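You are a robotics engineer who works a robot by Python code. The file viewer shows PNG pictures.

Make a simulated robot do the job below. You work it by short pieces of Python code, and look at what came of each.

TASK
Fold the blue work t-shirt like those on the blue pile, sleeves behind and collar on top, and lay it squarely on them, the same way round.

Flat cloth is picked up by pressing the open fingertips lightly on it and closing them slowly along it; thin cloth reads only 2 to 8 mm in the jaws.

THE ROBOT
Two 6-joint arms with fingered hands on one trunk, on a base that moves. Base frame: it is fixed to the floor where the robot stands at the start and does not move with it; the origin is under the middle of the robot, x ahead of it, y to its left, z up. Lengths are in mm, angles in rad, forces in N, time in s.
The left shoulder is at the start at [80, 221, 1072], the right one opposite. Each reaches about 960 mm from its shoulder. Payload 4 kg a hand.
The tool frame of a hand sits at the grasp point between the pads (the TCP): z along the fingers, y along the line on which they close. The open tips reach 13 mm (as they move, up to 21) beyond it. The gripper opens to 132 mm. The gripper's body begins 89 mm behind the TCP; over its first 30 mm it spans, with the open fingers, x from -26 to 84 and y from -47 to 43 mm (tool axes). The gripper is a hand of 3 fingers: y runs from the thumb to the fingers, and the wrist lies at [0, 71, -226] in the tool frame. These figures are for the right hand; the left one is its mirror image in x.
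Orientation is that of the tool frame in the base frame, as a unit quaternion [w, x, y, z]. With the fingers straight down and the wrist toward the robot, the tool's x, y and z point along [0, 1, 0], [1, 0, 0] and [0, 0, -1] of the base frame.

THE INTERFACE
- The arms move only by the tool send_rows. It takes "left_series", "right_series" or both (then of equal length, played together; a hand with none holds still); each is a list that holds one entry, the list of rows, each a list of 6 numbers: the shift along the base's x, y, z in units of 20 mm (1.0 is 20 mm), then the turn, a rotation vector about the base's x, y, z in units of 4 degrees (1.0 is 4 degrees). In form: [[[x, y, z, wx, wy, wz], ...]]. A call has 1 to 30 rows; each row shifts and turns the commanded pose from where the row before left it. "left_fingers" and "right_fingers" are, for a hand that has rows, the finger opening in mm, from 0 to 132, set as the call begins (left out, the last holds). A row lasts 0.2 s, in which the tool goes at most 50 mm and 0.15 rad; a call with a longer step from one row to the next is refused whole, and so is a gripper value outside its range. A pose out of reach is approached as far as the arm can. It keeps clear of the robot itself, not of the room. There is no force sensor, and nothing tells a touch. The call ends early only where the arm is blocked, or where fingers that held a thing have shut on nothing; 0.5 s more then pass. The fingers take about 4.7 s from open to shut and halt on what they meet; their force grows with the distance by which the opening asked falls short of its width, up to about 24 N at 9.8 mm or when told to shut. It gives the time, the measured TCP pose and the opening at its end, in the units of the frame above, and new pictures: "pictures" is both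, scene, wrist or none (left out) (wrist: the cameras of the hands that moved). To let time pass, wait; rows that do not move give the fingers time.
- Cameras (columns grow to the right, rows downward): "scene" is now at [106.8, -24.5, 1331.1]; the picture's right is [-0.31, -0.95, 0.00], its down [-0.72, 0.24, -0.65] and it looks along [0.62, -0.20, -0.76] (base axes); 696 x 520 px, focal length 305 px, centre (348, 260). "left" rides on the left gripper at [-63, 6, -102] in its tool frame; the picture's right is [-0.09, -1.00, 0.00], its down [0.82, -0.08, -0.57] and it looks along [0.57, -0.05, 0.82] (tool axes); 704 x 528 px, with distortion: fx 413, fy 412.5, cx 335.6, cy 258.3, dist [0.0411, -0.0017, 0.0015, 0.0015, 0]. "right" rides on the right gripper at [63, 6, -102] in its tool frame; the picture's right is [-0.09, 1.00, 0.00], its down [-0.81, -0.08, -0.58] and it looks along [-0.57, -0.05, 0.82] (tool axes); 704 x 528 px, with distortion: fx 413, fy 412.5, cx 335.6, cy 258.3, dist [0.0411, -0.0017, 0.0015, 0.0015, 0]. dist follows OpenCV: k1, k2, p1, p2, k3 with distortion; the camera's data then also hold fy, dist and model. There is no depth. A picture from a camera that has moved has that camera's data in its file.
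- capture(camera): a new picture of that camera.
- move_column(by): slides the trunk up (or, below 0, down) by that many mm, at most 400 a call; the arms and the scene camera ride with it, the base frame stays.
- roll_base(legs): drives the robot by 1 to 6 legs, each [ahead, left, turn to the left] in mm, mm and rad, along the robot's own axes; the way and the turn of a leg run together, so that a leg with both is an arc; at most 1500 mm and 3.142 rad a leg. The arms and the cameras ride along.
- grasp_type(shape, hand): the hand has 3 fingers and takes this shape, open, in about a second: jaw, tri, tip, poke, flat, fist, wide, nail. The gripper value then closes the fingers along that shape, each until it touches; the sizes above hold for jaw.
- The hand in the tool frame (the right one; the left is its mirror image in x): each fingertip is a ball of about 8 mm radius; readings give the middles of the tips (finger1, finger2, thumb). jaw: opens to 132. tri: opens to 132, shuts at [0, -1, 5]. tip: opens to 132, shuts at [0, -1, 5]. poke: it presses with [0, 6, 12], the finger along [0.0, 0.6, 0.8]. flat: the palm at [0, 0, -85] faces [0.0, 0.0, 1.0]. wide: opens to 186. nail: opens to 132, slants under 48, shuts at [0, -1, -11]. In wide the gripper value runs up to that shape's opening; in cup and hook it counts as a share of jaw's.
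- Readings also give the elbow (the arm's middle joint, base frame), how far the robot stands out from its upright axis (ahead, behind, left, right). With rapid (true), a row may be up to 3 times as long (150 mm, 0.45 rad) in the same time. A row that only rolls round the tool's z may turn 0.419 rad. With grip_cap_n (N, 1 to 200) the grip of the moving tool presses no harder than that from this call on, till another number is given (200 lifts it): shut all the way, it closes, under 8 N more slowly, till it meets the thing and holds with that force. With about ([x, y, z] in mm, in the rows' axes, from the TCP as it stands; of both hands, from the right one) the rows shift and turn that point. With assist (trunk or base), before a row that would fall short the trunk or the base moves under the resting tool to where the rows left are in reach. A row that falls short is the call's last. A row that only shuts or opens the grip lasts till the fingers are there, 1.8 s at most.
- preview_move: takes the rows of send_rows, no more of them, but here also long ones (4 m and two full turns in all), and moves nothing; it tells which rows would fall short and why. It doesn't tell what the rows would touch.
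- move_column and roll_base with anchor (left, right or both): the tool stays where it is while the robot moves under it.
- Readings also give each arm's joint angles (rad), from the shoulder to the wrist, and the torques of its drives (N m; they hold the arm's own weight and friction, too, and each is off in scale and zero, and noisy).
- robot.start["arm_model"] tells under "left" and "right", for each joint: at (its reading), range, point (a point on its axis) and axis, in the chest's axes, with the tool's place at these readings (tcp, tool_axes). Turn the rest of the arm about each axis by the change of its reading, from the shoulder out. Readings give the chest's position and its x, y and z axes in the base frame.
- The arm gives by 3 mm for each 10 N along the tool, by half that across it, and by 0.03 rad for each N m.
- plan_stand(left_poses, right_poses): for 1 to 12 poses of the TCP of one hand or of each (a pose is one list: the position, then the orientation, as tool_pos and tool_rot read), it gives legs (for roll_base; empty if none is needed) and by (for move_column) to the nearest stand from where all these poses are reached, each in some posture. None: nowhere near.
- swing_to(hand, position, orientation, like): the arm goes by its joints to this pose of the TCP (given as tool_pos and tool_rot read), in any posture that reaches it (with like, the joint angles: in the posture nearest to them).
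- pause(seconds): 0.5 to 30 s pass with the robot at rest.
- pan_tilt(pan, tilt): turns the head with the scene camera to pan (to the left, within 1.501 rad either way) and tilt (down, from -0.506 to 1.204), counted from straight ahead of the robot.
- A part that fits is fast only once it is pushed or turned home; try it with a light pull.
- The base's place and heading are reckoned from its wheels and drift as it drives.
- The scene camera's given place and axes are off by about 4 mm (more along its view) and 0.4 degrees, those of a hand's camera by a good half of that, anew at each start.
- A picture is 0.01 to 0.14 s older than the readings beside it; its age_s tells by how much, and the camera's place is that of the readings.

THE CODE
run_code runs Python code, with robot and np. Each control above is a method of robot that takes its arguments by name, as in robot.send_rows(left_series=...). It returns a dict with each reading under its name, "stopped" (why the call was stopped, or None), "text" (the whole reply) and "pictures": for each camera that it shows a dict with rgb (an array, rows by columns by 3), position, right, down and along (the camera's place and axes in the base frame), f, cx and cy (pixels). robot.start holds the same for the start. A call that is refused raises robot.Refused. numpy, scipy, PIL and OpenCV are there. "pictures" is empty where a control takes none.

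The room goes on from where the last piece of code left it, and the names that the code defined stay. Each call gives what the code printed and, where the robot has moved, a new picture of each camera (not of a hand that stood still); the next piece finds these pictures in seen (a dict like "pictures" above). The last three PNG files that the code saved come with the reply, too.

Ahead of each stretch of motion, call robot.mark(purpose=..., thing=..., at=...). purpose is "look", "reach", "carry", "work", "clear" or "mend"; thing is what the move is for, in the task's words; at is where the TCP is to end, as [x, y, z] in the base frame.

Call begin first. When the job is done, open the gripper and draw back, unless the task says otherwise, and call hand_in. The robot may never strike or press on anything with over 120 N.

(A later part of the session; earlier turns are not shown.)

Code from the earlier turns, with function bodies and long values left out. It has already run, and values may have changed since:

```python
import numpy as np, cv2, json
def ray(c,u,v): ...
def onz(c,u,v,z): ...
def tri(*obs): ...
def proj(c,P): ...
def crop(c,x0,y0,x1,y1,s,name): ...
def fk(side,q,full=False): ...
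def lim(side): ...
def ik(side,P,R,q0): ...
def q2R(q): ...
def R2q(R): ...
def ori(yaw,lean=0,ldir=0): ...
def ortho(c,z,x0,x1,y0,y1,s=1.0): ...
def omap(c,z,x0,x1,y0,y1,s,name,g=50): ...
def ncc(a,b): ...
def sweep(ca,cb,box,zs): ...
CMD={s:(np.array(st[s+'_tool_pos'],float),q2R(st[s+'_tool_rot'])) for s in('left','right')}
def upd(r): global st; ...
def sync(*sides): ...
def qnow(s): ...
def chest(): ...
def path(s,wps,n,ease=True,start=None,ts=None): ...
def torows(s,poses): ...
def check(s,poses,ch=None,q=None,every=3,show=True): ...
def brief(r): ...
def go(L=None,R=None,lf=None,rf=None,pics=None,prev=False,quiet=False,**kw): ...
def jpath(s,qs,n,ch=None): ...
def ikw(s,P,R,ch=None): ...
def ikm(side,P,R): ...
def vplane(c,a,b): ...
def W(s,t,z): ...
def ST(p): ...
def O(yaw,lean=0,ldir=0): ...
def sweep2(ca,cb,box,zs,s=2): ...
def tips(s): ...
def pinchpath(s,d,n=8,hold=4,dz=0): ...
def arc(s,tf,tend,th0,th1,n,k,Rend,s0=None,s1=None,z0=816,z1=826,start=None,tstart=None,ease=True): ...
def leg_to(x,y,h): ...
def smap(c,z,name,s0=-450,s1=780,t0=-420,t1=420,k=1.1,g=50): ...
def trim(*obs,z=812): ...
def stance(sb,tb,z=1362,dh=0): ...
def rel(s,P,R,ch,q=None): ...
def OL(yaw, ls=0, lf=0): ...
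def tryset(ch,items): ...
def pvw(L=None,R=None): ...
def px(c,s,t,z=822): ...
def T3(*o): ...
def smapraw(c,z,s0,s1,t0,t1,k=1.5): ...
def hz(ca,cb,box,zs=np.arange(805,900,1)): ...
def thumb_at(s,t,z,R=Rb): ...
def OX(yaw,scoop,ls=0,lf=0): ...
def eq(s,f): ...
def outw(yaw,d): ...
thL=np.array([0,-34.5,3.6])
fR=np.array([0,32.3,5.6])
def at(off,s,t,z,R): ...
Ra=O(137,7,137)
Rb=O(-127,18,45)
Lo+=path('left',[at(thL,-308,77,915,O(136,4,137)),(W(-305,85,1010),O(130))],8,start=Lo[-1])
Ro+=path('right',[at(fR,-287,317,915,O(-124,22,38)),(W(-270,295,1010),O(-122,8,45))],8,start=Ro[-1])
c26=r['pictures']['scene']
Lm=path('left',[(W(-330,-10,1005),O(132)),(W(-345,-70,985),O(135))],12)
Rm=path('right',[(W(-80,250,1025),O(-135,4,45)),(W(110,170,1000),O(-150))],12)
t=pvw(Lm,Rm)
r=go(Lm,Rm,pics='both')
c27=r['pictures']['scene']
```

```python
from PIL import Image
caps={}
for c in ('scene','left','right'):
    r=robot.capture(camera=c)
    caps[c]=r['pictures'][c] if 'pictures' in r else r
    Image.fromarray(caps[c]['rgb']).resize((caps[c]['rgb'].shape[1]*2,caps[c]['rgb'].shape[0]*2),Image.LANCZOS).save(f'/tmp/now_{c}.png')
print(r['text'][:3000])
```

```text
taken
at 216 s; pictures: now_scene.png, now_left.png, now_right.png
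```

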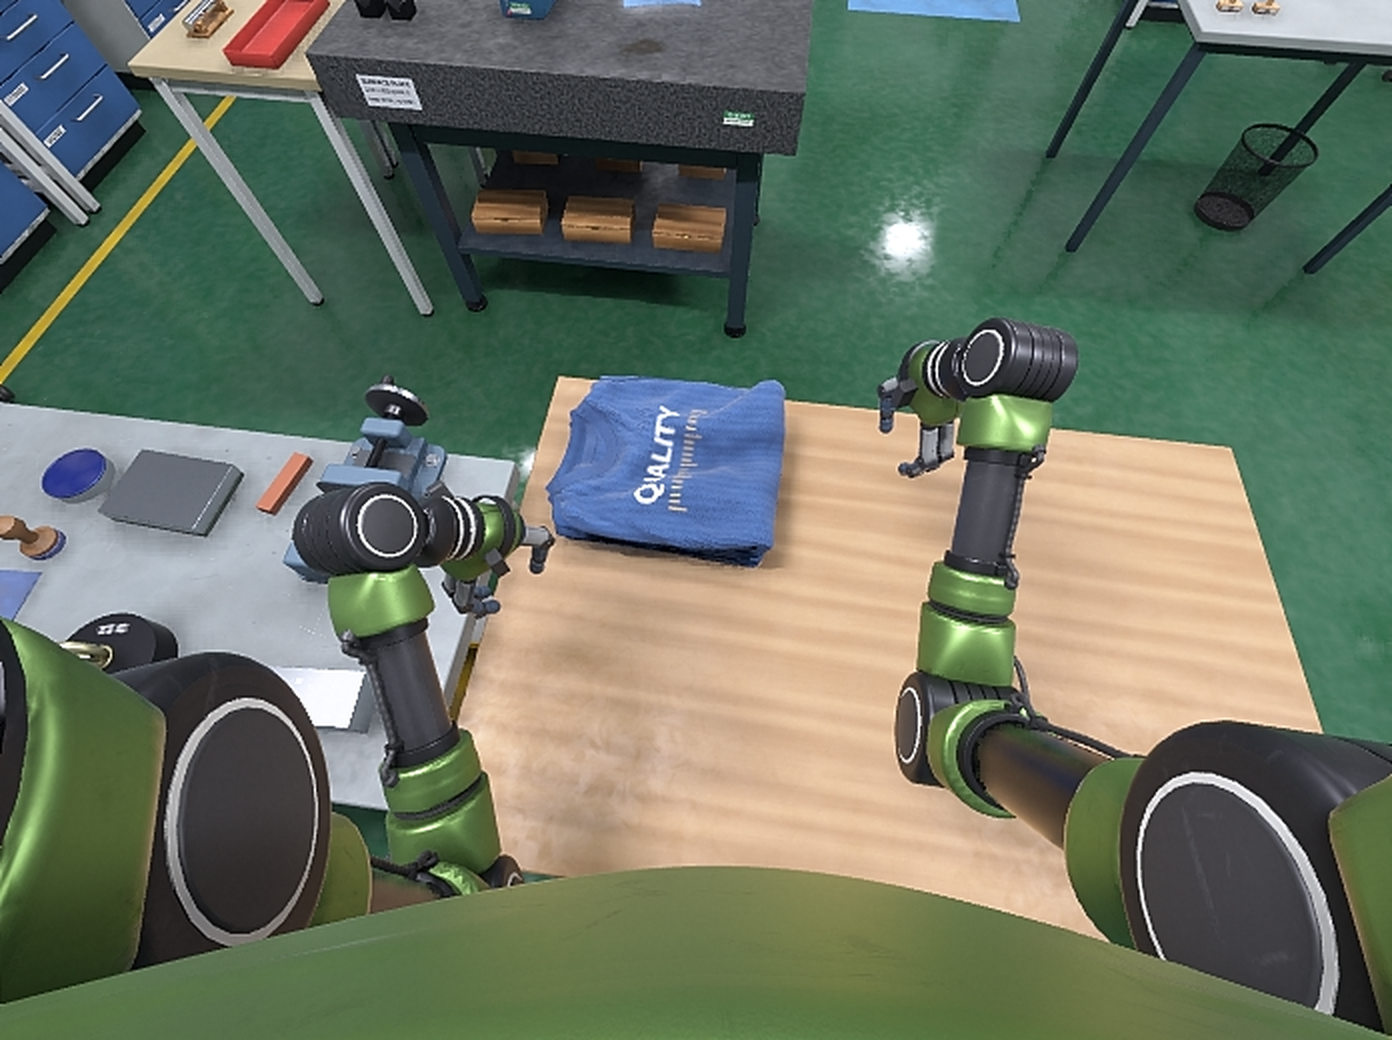

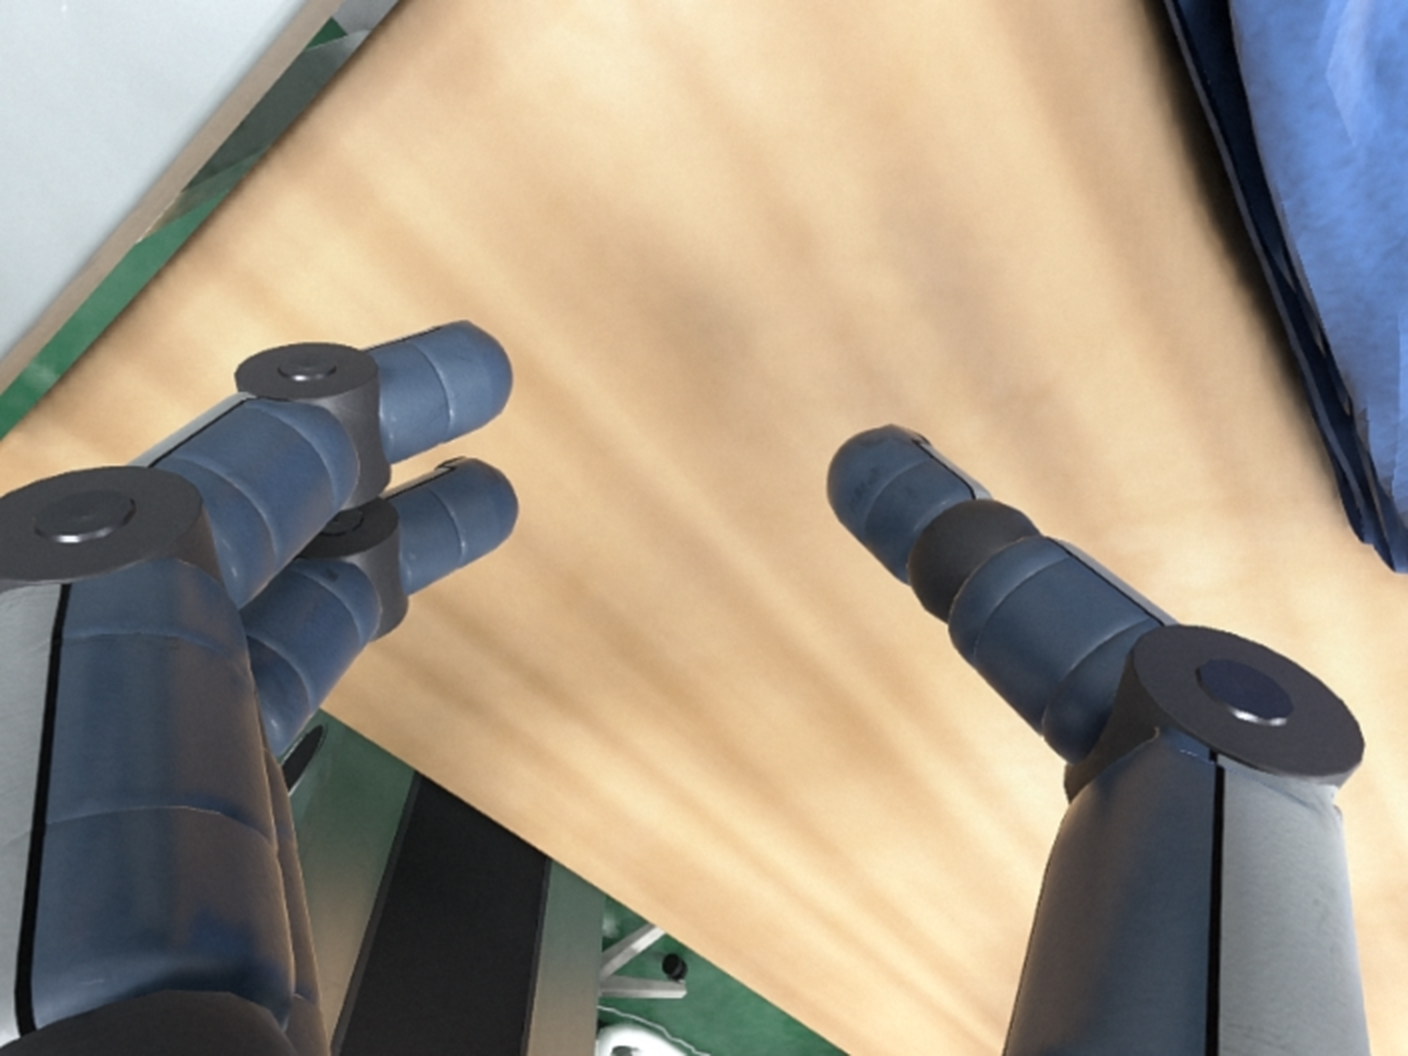

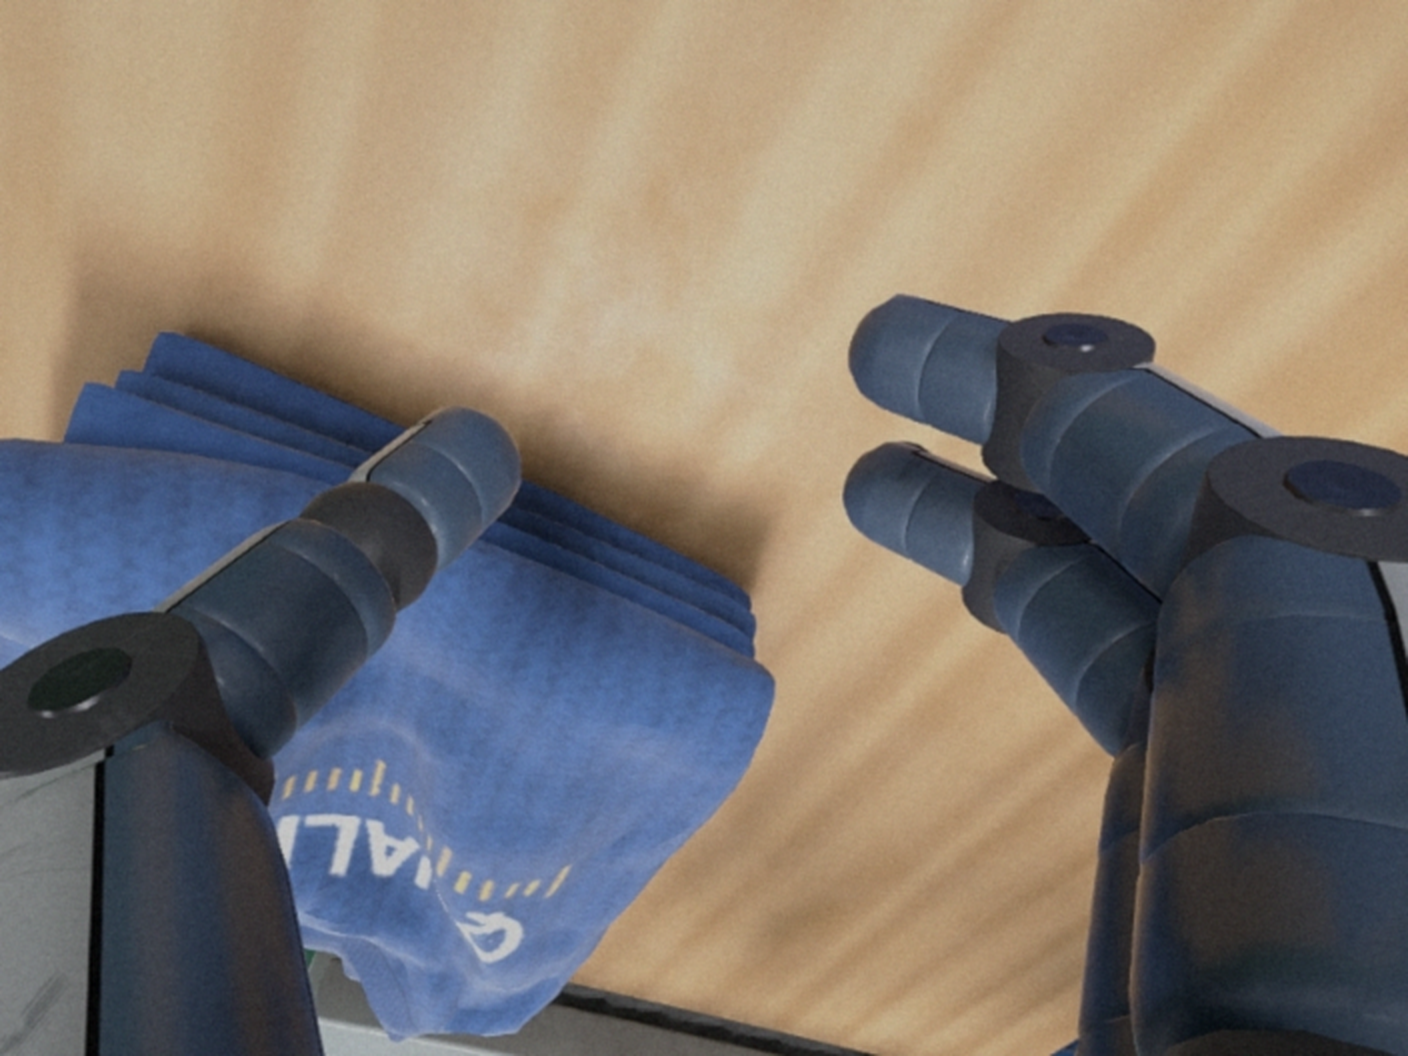

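```python
cS,cL,cR=caps['scene'],caps['left'],caps['right']
for c in (cS,cL,cR): print(ST(c['position']))
im=Image.fromarray(cS['rgb']).crop((255,170,415,300)).resize((1280,1040),Image.LANCZOS);im.save('/tmp/a.png')
a=smap(cS,880,None,s0=-400,s1=30,t0=-10,t1=400,k=2)
b=smap(cR,880,None,s0=-400,s1=30,t0=-10,t1=400,k=2)
Image.fromarray(np.hstack([a,b])).save('/tmp/b.png')
zs=np.arange(850,950,1)
for box in [(-235,-195,85,125),(-235,-195,125,165),(-235,-195,165,205),(-195,-160,80,120),(-195,-160,120,160),(-195,-160,160,200)]:
    print(box,hz(cS,cR,box,zs))
```

```text
[ -93.1 -308.3 1661.6]
[-394.8  -29.5 1086.8]
[ 166.2  196.  1101.4]
(-235, -195, 85, 125) (895, 0.59)
(-235, -195, 125, 165) (871, 0.32)
(-235, -195, 165, 205) (870, 0.55)
(-195, -160, 80, 120) (891, 0.38)
(-195, -160, 120, 160) (898, 0.35)
(-195, -160, 160, 200) (867, 0.52)
at 216 s; pictures: a.png, b.png
```

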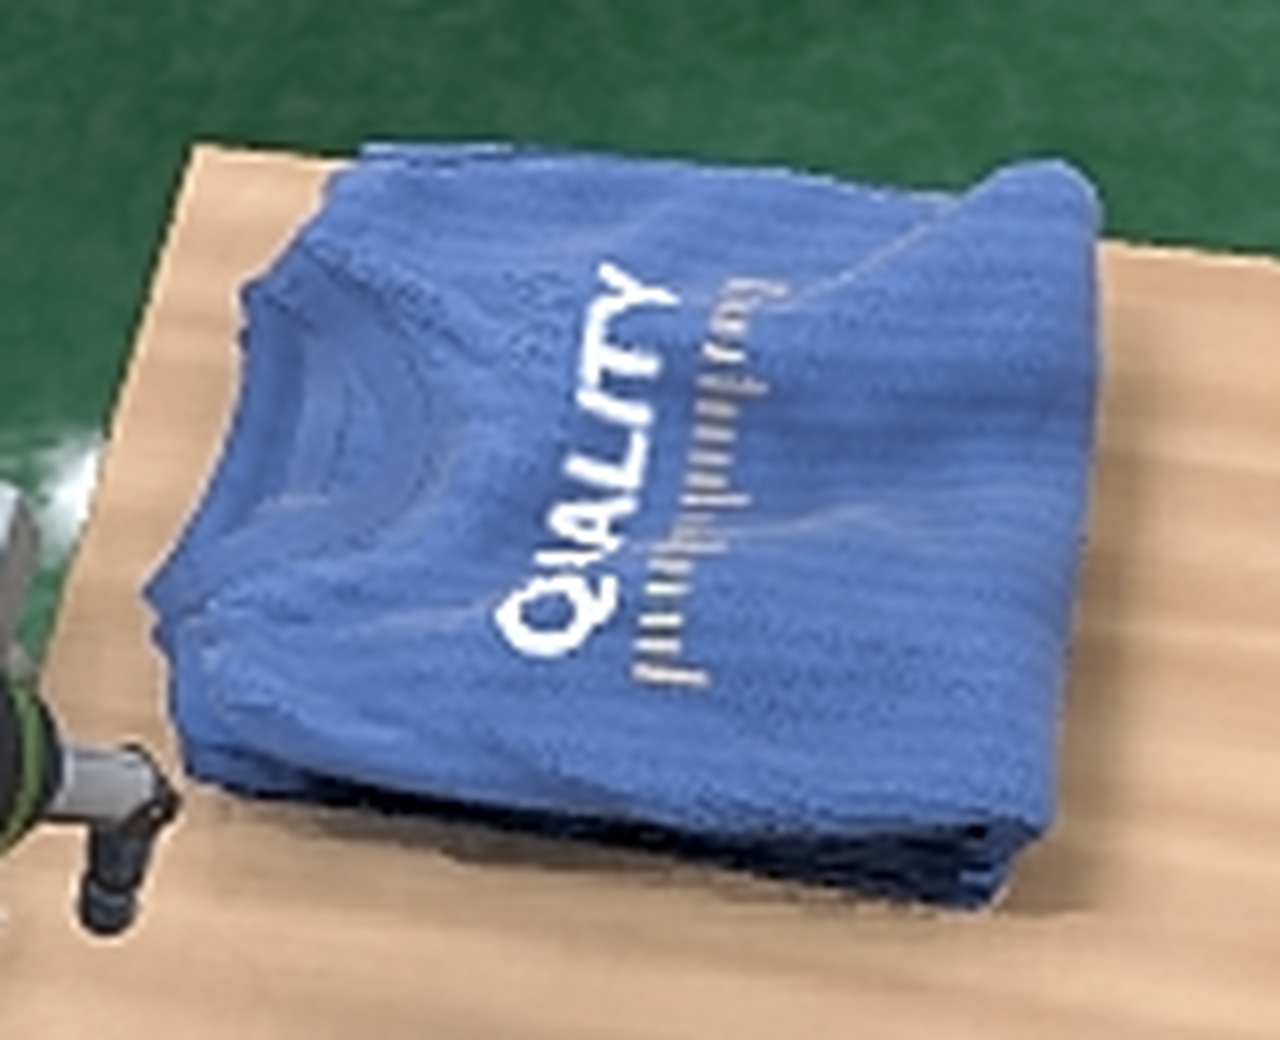

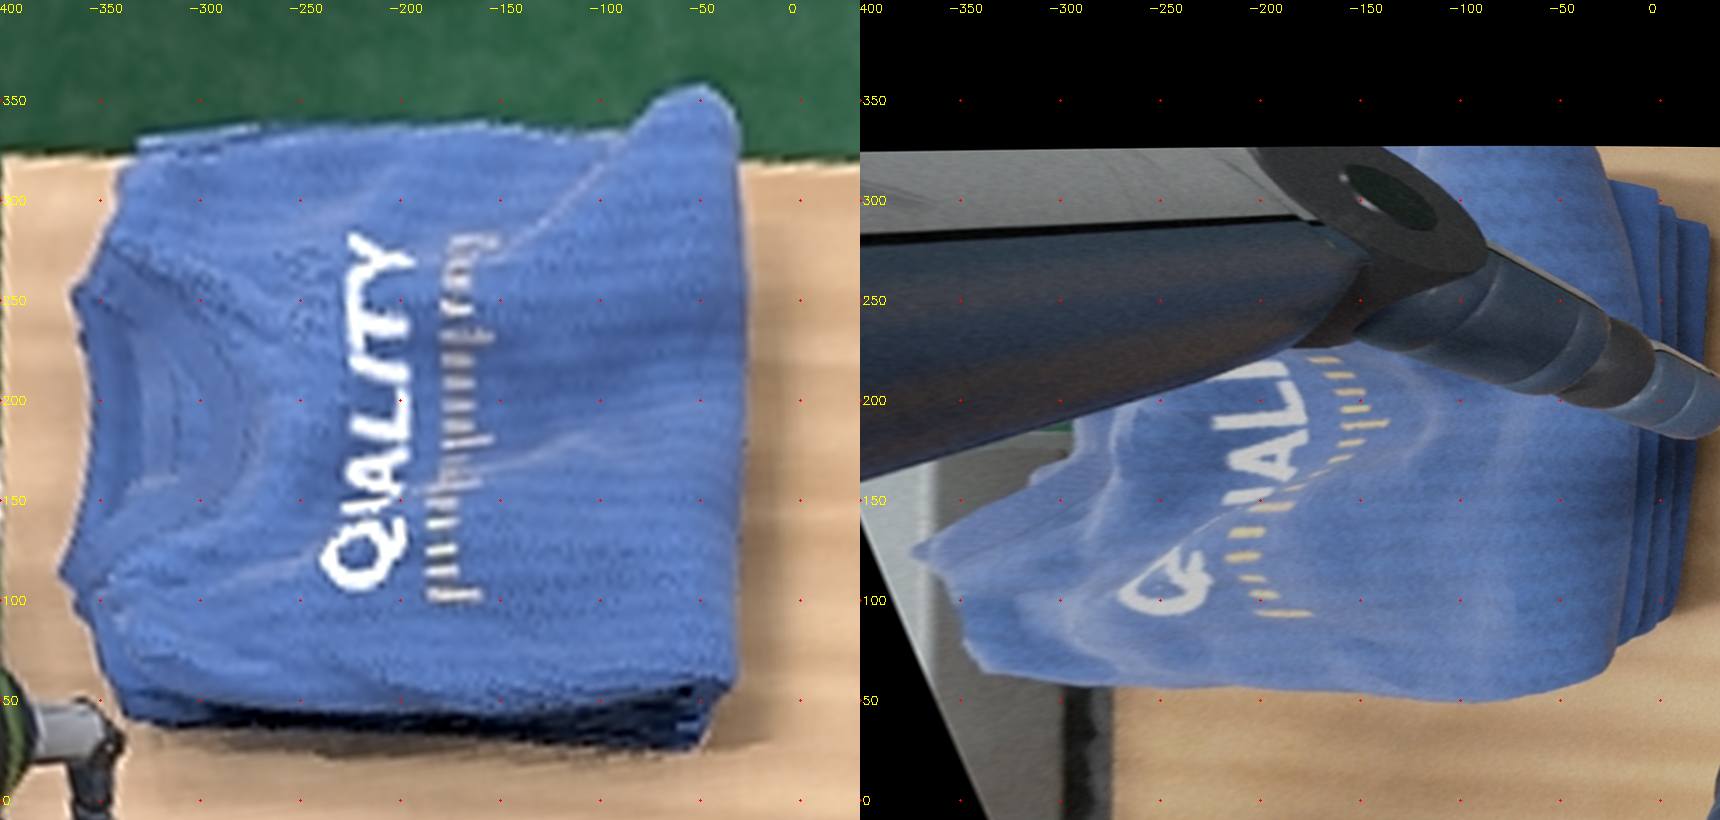

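```python
print(ST(CMD['right'][0]),tips('right'))
for yaw in (-150,-160,-170,-180):
    Rr=O(yaw)
    y=Rr[:,1]
    c=W(-58,283,965)
    print(yaw,'thumb',ST(c-32*y),'fing',ST(c+32*y))
    p=path('right',[(c,Rr),(W(-58,283,903),Rr)],14)
    print(pvw(R=p))
```

```text
[ 110.  170. 1000.] [[911.8  21.1 994.5]
 [901.3  43.7 994.6]
 [966.9  59.4 995.8]]
-150 thumb [-74.  310.7 965. ] fing [-42.  255.3 965. ]
every row is in reach
-160 thumb [-68.9 313.1 965. ] fing [-47.1 252.9 965. ]
right hand would fall short: row 8, 9 (row 8: joint 6 at its end (1 is at the shoulder); short by 10.0 mm and 0.017 rad; no clear posture reaches the last pose from here; it does with the base 71.0 mm ahead and 71.0 to the left; it does with the tool turned by [-0.262, -0.07, 0.0] rad about the base axes; with assist the robot looks for a place from which the rows are in reach)
-170 thumb [-63.6 314.5 965. ] fing [-52.4 251.5 965. ]
right hand would fall short: row 6, 7, 8, 9, 10 (row 6: joint 6 at its end (1 is at the shoulder); short by 15.0 mm and 0.035 rad; another posture of the arm reaches the last pose; with assist the robot looks for a place from which the rows are in reach)
-180 thumb [-58. 315. 965.] fing [-58. 251. 965.]
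right hand would fall short: row 5, 6, 7, 8, 9, 10 (row 5: joint 6 at its end (1 is at the shoulder); short by 14.0 mm and 0.035 rad; another posture of the arm reaches the last pose; with assist the robot looks for a place from which the rows are in reach)
at 216 s; pictures: scene
```

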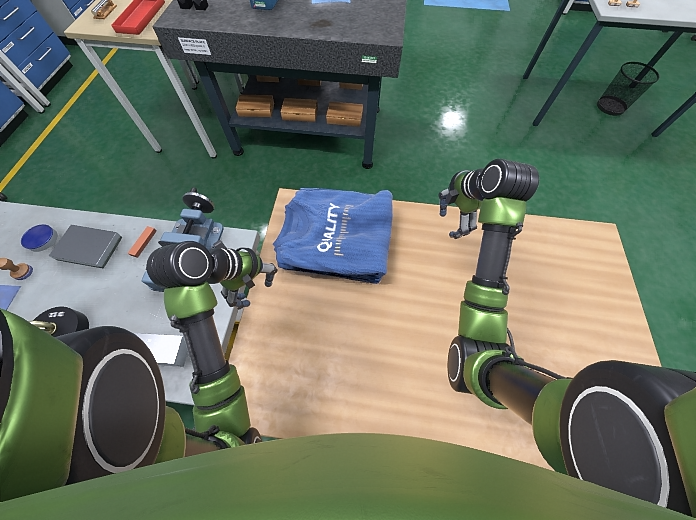

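```python
Rr=O(-145)
p=path('right',[(W(0,260,990),Rr),(W(-58,298,965),Rr)],8)
t=pvw(R=p);print(t);assert 'fall short' not in t
robot.mark(purpose='reach',thing='raised corner of the folded blue work t-shirt',at=[float(x) for x in W(-58,298,965)])
r=go(R=p,rf=24,pics='both')
c28=r['pictures']['scene'];r28=r['pictures']['right']
print([ST(x) for x in tips('right')],ST(r28['position']))
Image.fromarray(r28['rgb']).resize((1408,1056),Image.LANCZOS).save('/tmp/a.png')
```

```text
every row is in reach
t 218.2 stopped None
  left [745.5, 522.7, 984.9] dev [ 0.4  1.3 -0.1] rot dev 0.007 w 49.0 [[-11.9, 33.3, 5.2], [12.2, 31.8, 5.0], [-0.5, -33.3, 3.8]] 
     q [0.307, -0.286, 0.0, 2.457, 0.654, -1.789, 2.251] tau [-0.38, 3.27, 0.95, 7.66, 0.51, 0.36, -0.12]
  right [1081.2, 200.0, 965.5] dev [-0.2  2.2  0.5] rot dev 0.009 w 22.7 [[12.1, 19.7, 5.0], [-12.2, 19.5, 6.1], [0.2, -21.3, 4.4]] 
     q [-0.197, 0.557, 0.0, 1.335, 0.222, -1.236, 2.803] tau [-0.41, 18.8, -0.71, 8.0, 0.11, 0.54, 0.07]
[array([-39. , 288.3, 960.7]), array([-59. , 274.6, 959.5]), array([-72.2, 315.1, 960.9])] [  -5.9  329.5 1066.8]
at 218 s; pictures: scene, right, a.png
```

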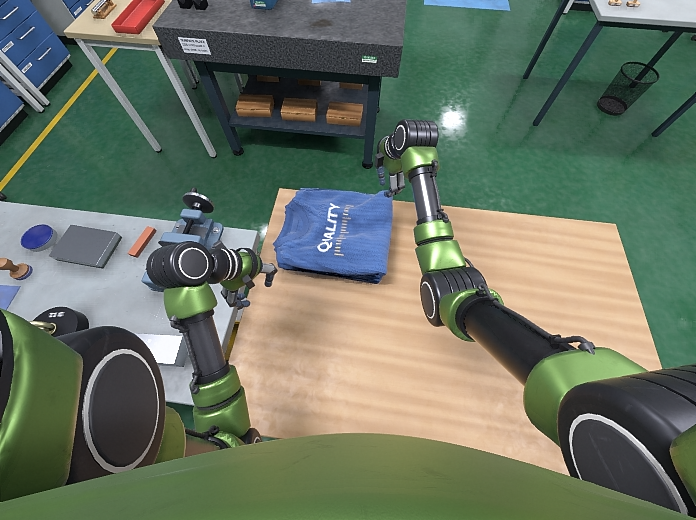

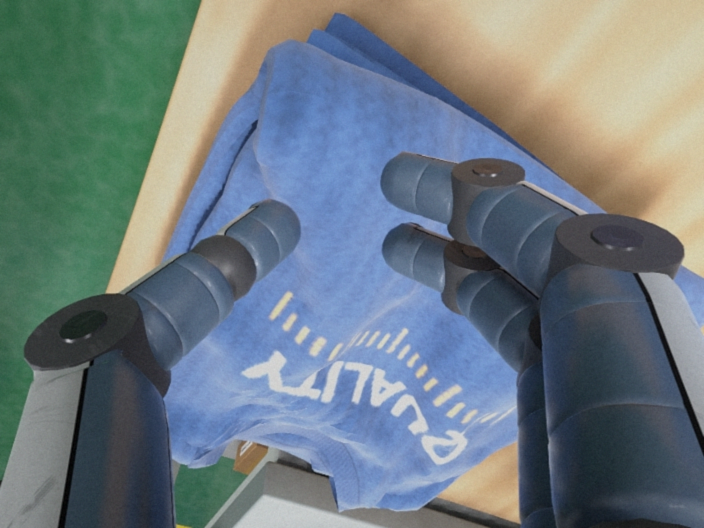

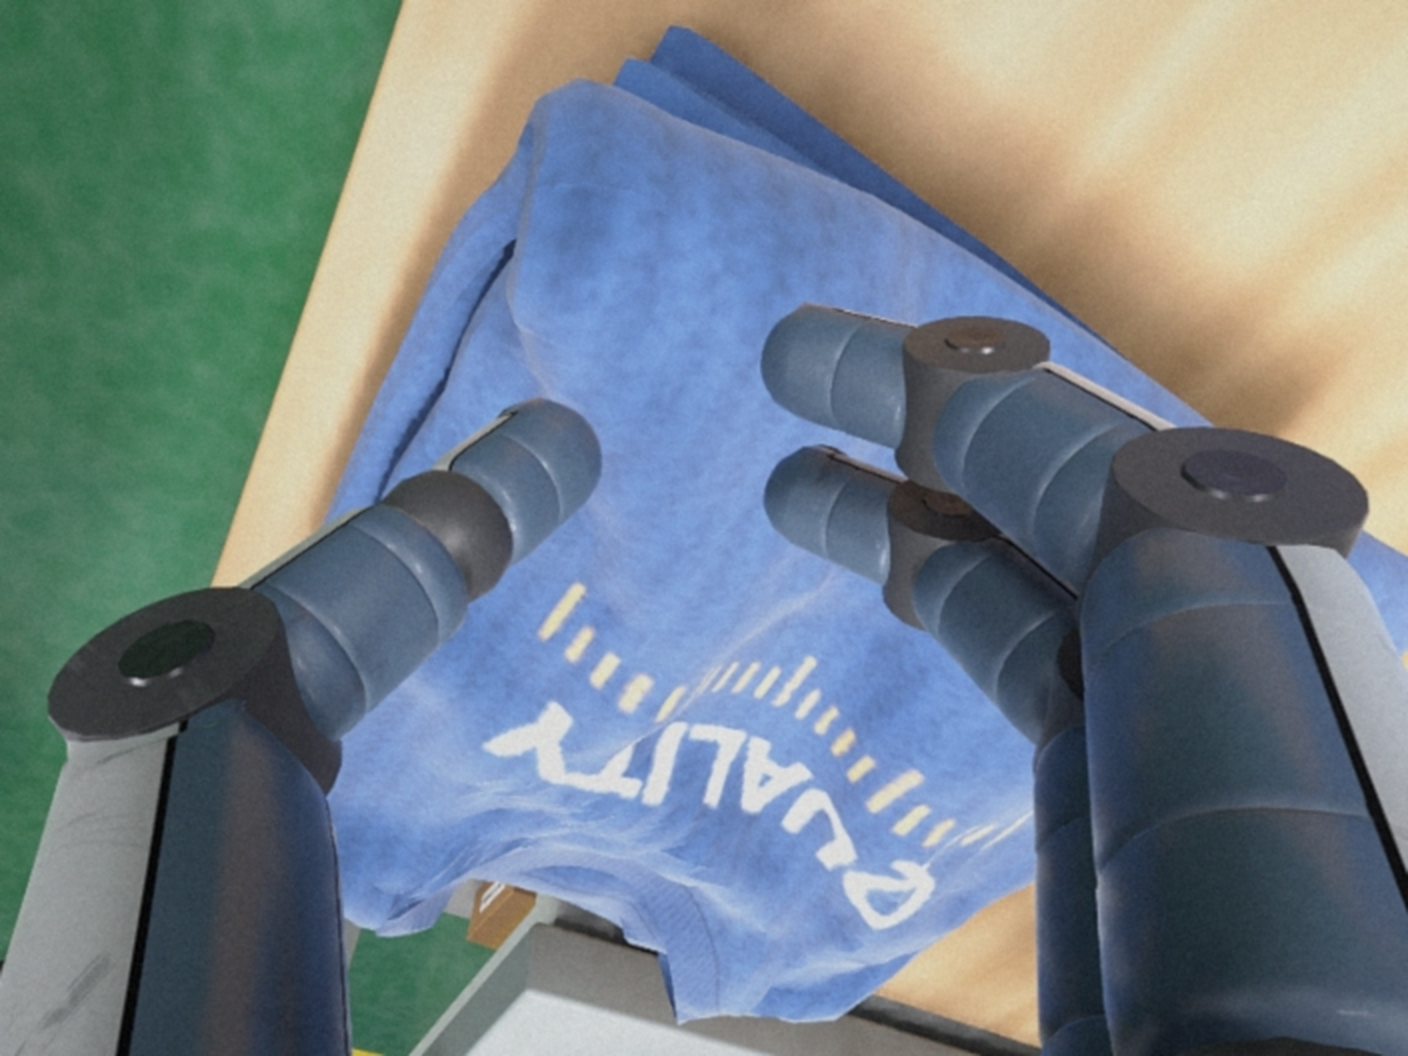

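```python
zs=np.arange(850,950,1)
for box in [(-235,-195,85,125),(-235,-195,125,165),(-235,-195,165,205),(-235,-195,205,245),(-235,-195,240,280),(-195,-150,80,120),(-195,-150,120,160),(-195,-150,160,200),(-195,-150,200,240),(-195,-150,240,280)]:
    print(box,hz(cS,r28,box,zs),hz(cR,r28,box,zs))
for box in [(-90,-45,270,310),(-90,-45,240,280),(-70,-35,280,310),(-130,-80,260,300)]:
    print(box,hz(cR,r28,box,zs))
ims=[]
for z in (890,915):
    ims.append(np.hstack([smap(c,z,None,s0=-250,s1=30,t0=150,t1=380,k=2,g=25) for c in (cS,r28,cR)]))
Image.fromarray(np.vstack(ims)).save('/tmp/b.png')
```

```text
(-235, -195, 85, 125) (894, 0.44) (894, 0.65)
(-235, -195, 125, 165) (935, 0.3) (871, 0.45)
(-235, -195, 165, 205) (869, 0.31) (869, 0.47)
(-235, -195, 205, 245) (857, 0.29) (877, 0.61)
(-235, -195, 240, 280) (890, 0.69) (940, 0.19)
(-195, -150, 80, 120) (890, 0.21) (889, 0.27)
(-195, -150, 120, 160) (897, 0.32) (897, 0.48)
(-195, -150, 160, 200) (866, 0.53) (865, 0.73)
(-195, -150, 200, 240) (868, 0.22) (868, 0.27)
(-195, -150, 240, 280) (894, 0.39) (874, 0.08)
(-90, -45, 270, 310) (885, 0.13)
(-90, -45, 240, 280) (850, 0.16)
(-70, -35, 280, 310) (887, 0.23)
(-130, -80, 260, 300) (936, 0.17)
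at 218 s; pictures: b.png
```

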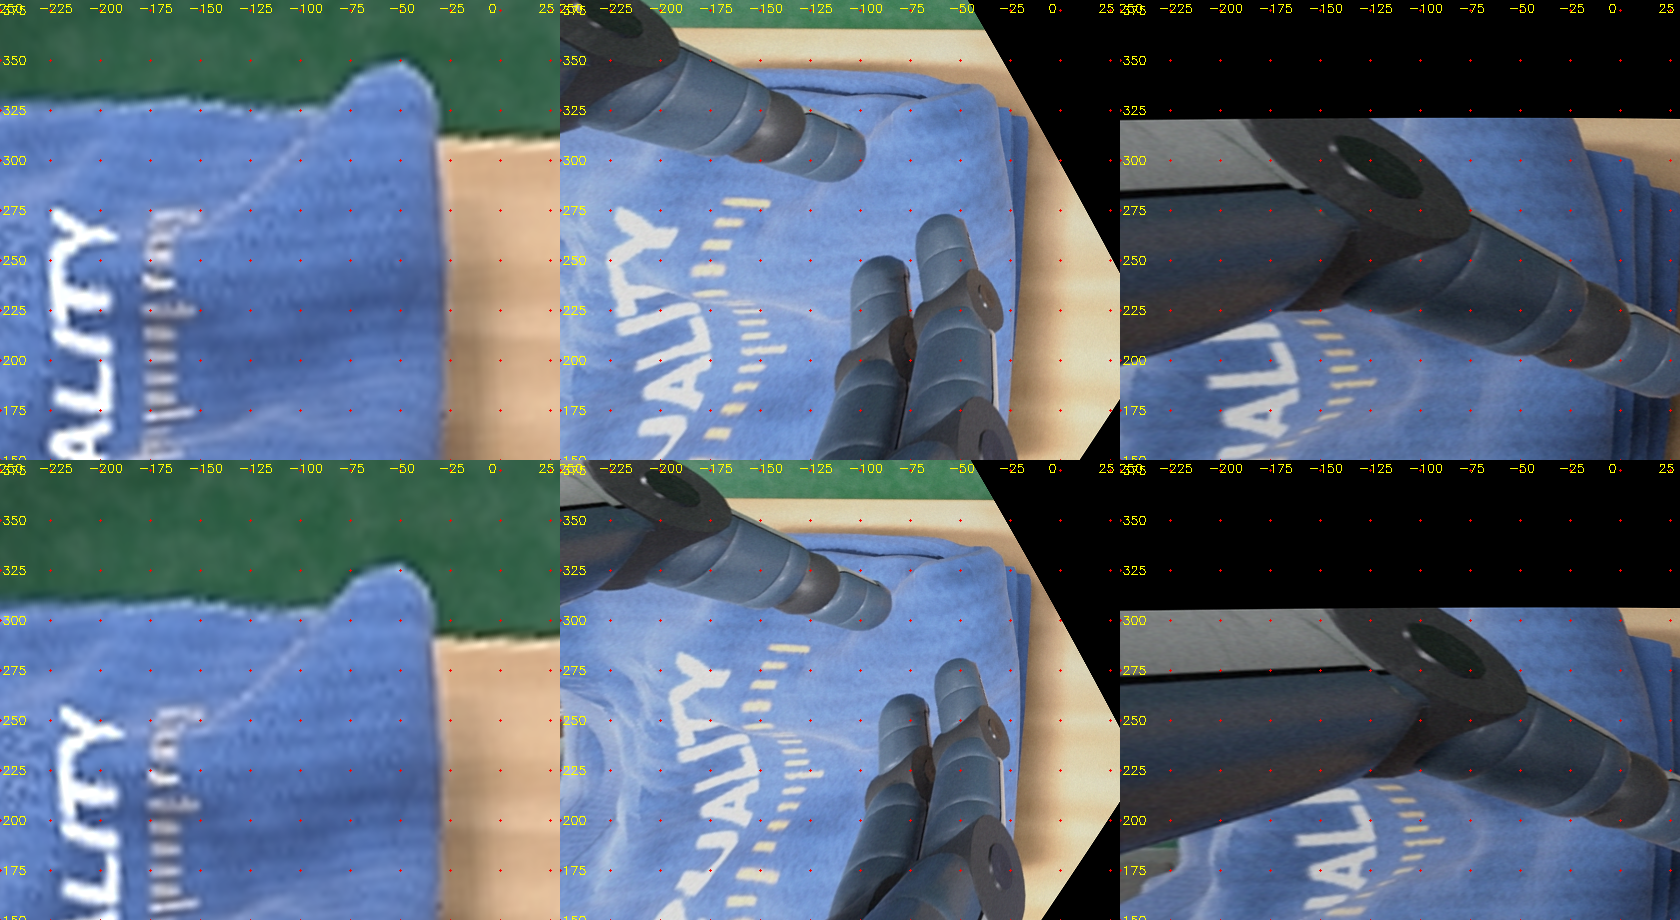

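```python
P=W(-56,303,898)
p=path('right',[(P,Rr)],7)
t=pvw(R=p);print(t);assert 'fall short' not in t
robot.mark(purpose='work',thing='pat flat the corner of the folded blue work t-shirt',at=[float(x) for x in P])
r=go(R=p,pics='both')
c29=r['pictures']['scene'];r29=r['pictures']['right']
print([ST(x) for x in tips('right')])
Image.fromarray(r29['rgb']).resize((1408,1056),Image.LANCZOS).save('/tmp/a.png')
Image.fromarray(c29['rgb']).crop((255,170,415,300)).resize((1280,1040),Image.LANCZOS).save('/tmp/b.png')
```

```text
every row is in reach
t 220.1 stopped None
  left [745.4, 522.6, 985.0] dev [0.3 1.2 0. ] rot dev 0.007 w 49.0 [[-11.9, 33.3, 5.2], [12.2, 31.8, 5.0], [-0.5, -33.3, 3.8]] 
     q [0.307, -0.286, 0.0, 2.457, 0.654, -1.789, 2.251] tau [-0.6, 3.55, 0.94, 7.65, 0.46, 0.4, -0.13]
  right [1085.5, 197.0, 898.8] dev [-0.7  1.7  0.8] rot dev 0.007 w 22.7 [[12.1, 19.7, 5.0], [-12.2, 19.5, 6.1], [0.2, -21.3, 4.4]] 
     q [-0.19, 0.545, 0.0, 1.161, 0.248, -1.052, 2.747] tau [-0.46, 18.99, -1.16, 7.71, 0.12, 0.55, 0.15]
[array([-36.5, 292.9, 893.9]), array([-56.4, 279.2, 892.8]), array([-69.6, 319.7, 894.3])]
at 220 s; pictures: scene, right, a.png, b.png
```

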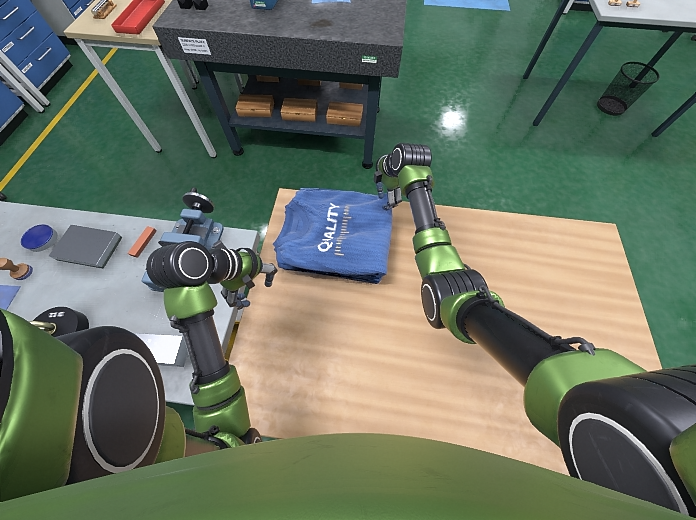

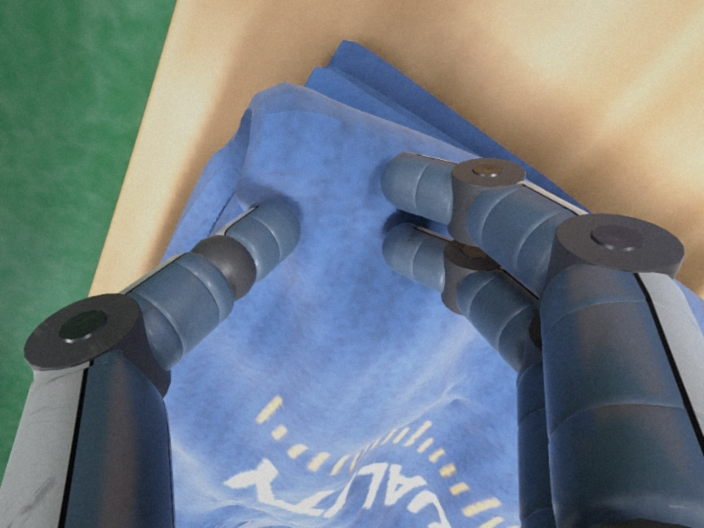

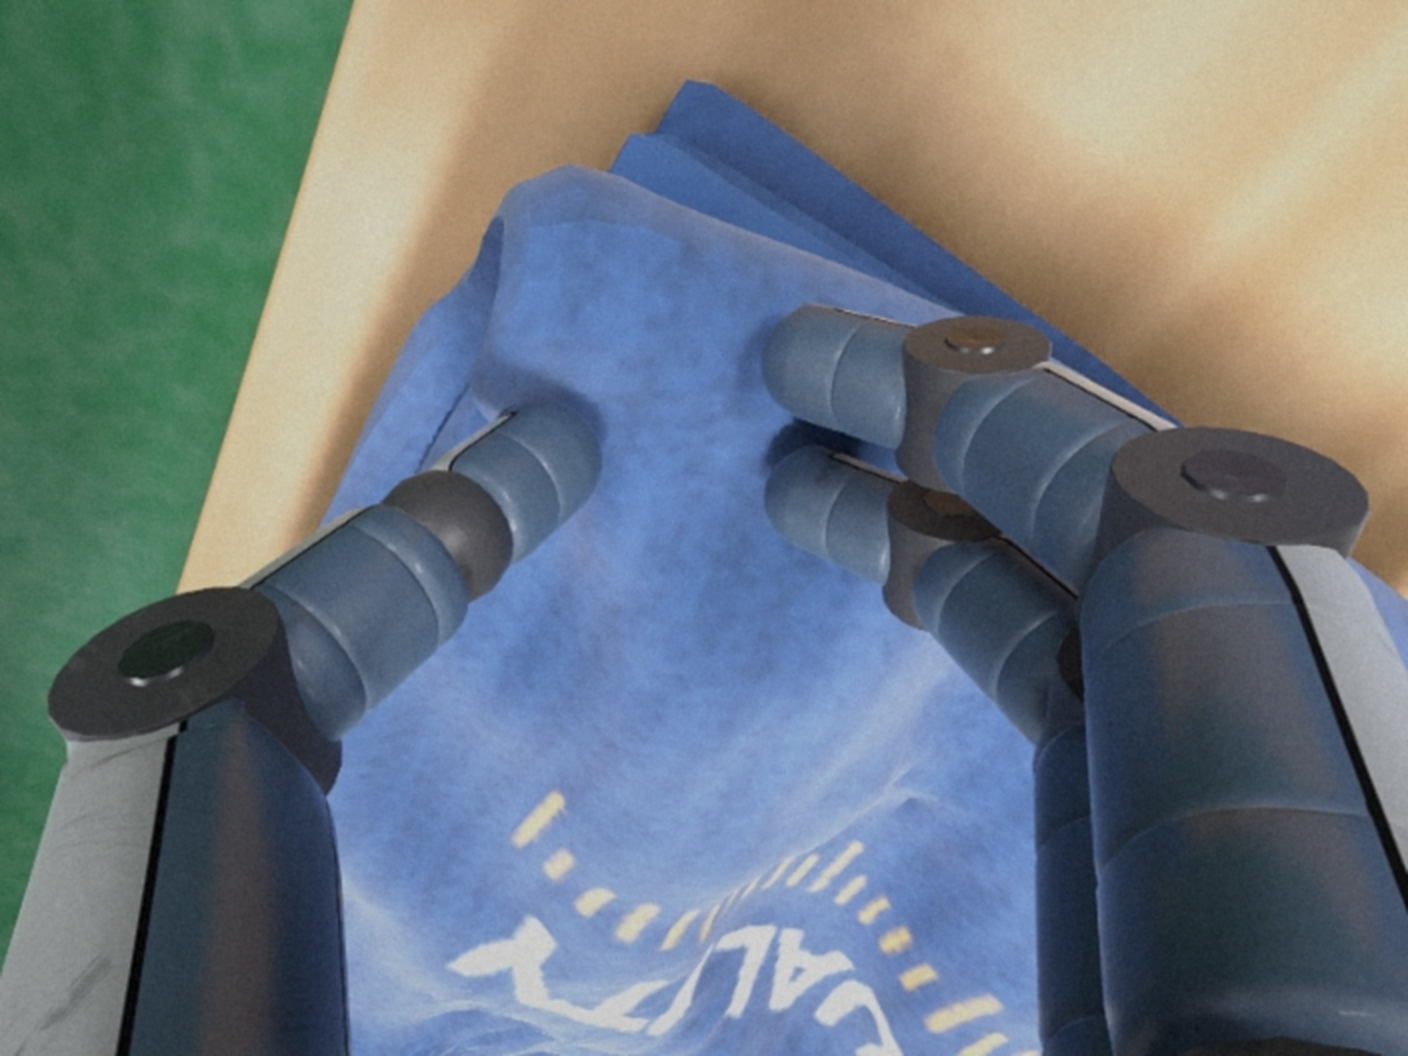

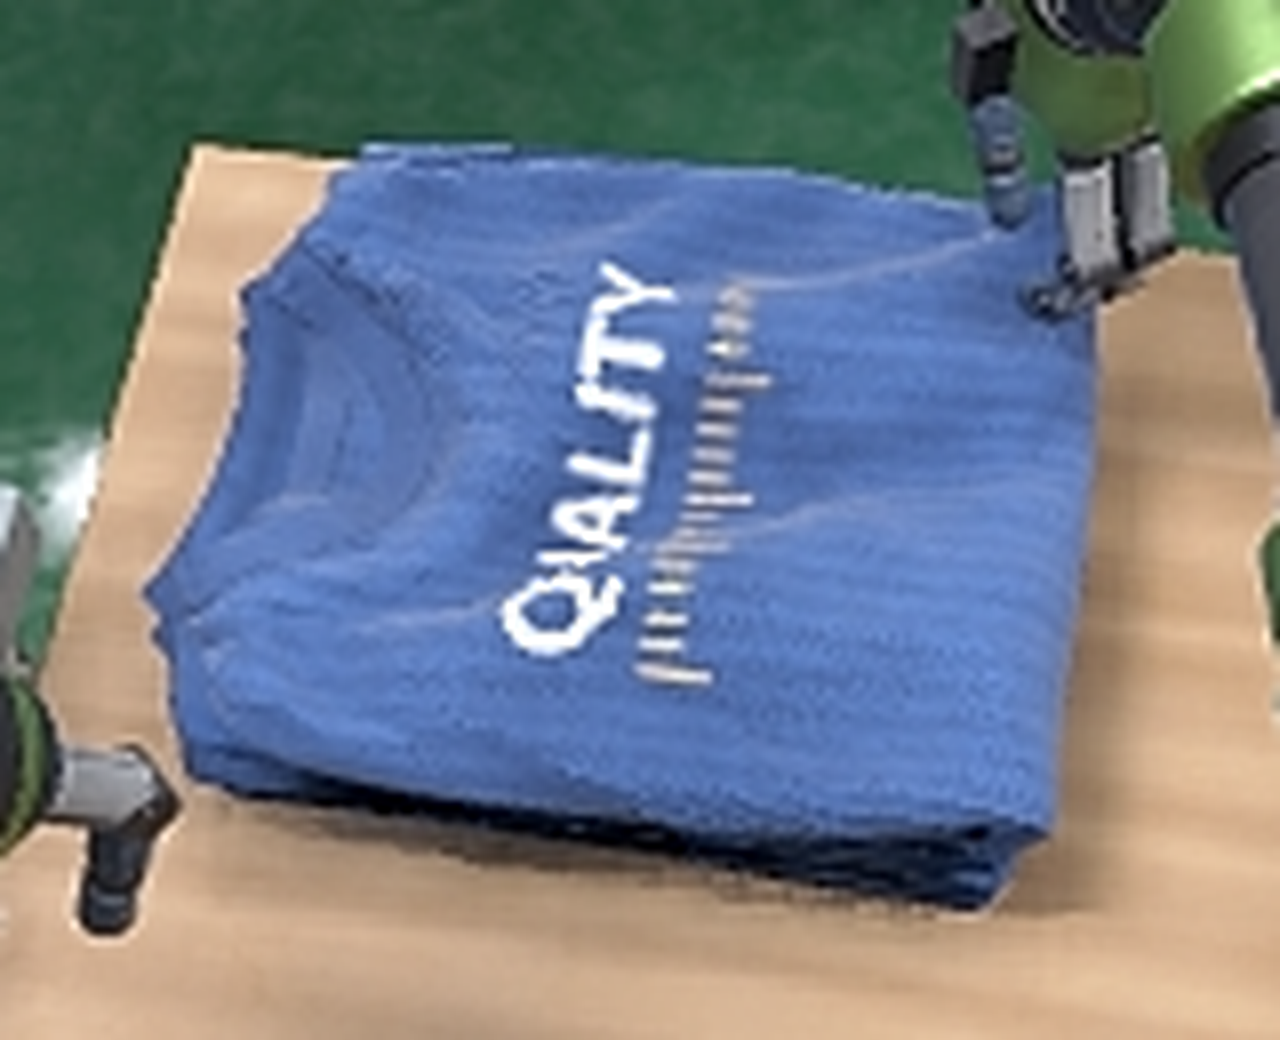

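```python
PR=W(130,130,1010);PL=W(-335,-110,1010)
pR=path('right',[(W(-56,303,935),Rr),(W(-35,290,985),Rr),(PR,O(-148))],16,ts=[0,0.2,0.42,1])
pL=path('left',[(PL,None)],16)
t=pvw(pL,pR);print(t);assert 'fall short' not in t
robot.mark(purpose='clear',thing='blue work t-shirt on the blue pile',at=[float(x) for x in PR])
r=go(pL,pR,lf=120,rf=120,pics='both')
c30=r['pictures']['scene'];r30=r['pictures']['right'];l30=r['pictures']['left']
Image.fromarray(r30['rgb']).resize((1408,1056),Image.LANCZOS).save('/tmp/a.png')
Image.fromarray(c30['rgb']).crop((255,170,415,300)).resize((1280,1040),Image.LANCZOS).save('/tmp/b.png')
```

```text
left hand would fall short: row 13, 15 (row 13: joint 3 at its end (1 is at the shoulder); short by 5.0 mm and 0.0 rad; no clear posture reaches the last pose from here; it does with the base -71.0 mm ahead and 71.0 to the left; it does with the tool turned by [-0.262, 0.035, 0.0] rad about the base axes; with assist the robot looks for a place from which the rows are in reach)
Traceback (most recent call last):
  File "code87", line 5, in <module>
    t=pvw(pL,pR);print(t);assert 'fall short' not in t
                                 ^^^^^^^^^^^^^^^^^^^^^
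AssertionError
at 220 s; pictures: scene
```

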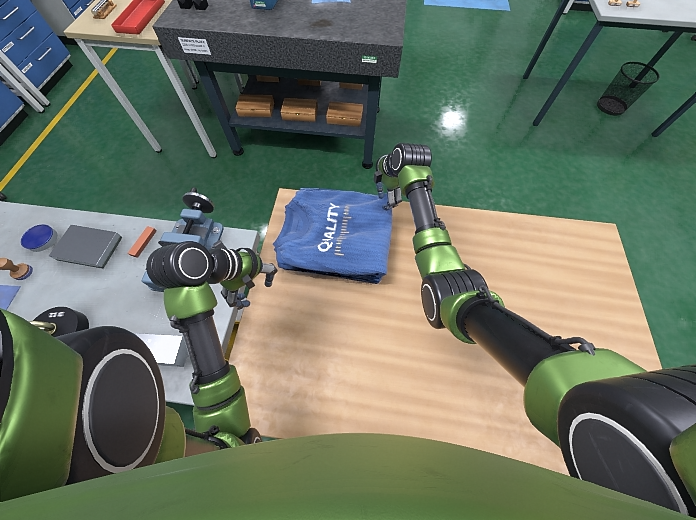

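```python
PL=W(-380,-65,1020)
pL=path('left',[(PL,None)],16)
t=pvw(pL,pR);print(t);assert 'fall short' not in t
robot.mark(purpose='clear',thing='blue work t-shirt on the blue pile',at=[float(x) for x in PR])
r=go(pL,pR,lf=120,rf=120,pics='both')
c30=r['pictures']['scene'];r30=r['pictures']['right'];l30=r['pictures']['left']
Image.fromarray(r30['rgb']).resize((1408,1056),Image.LANCZOS).save('/tmp/a.png')
Image.fromarray(c30['rgb']).crop((255,170,415,300)).resize((1280,1040),Image.LANCZOS).save('/tmp/b.png')
```

```text
every row is in reach
t 224.4 stopped None
  left [754.4, 556.7, 1019.8] dev [ 0.7  1.  -0.2] rot dev 0.007 w 119.8 [[-11.9, 68.3, 4.6], [11.9, 67.0, 6.1], [0.2, -69.4, 4.0]] 
     q [0.428, -0.164, 0.0, 2.473, 0.735, -1.955, 2.269] tau [-0.45, 4.94, 0.92, 7.32, 0.43, 0.35, -0.14]
  right [894.7, 30.2, 1010.7] dev [-0.1  2.   0.7] rot dev 0.004 w 119.6 [[11.5, 67.8, 5.2], [-12.3, 68.6, 6.4], [0.0, -68.8, 4.6]] 
     q [0.168, 0.131, 0.0, 2.117, 0.403, -1.649, 2.646] tau [-0.72, 10.49, -1.72, 6.3, 0.03, 0.37, 0.21]
at 224 s; pictures: scene, right, left, a.png, b.png
```

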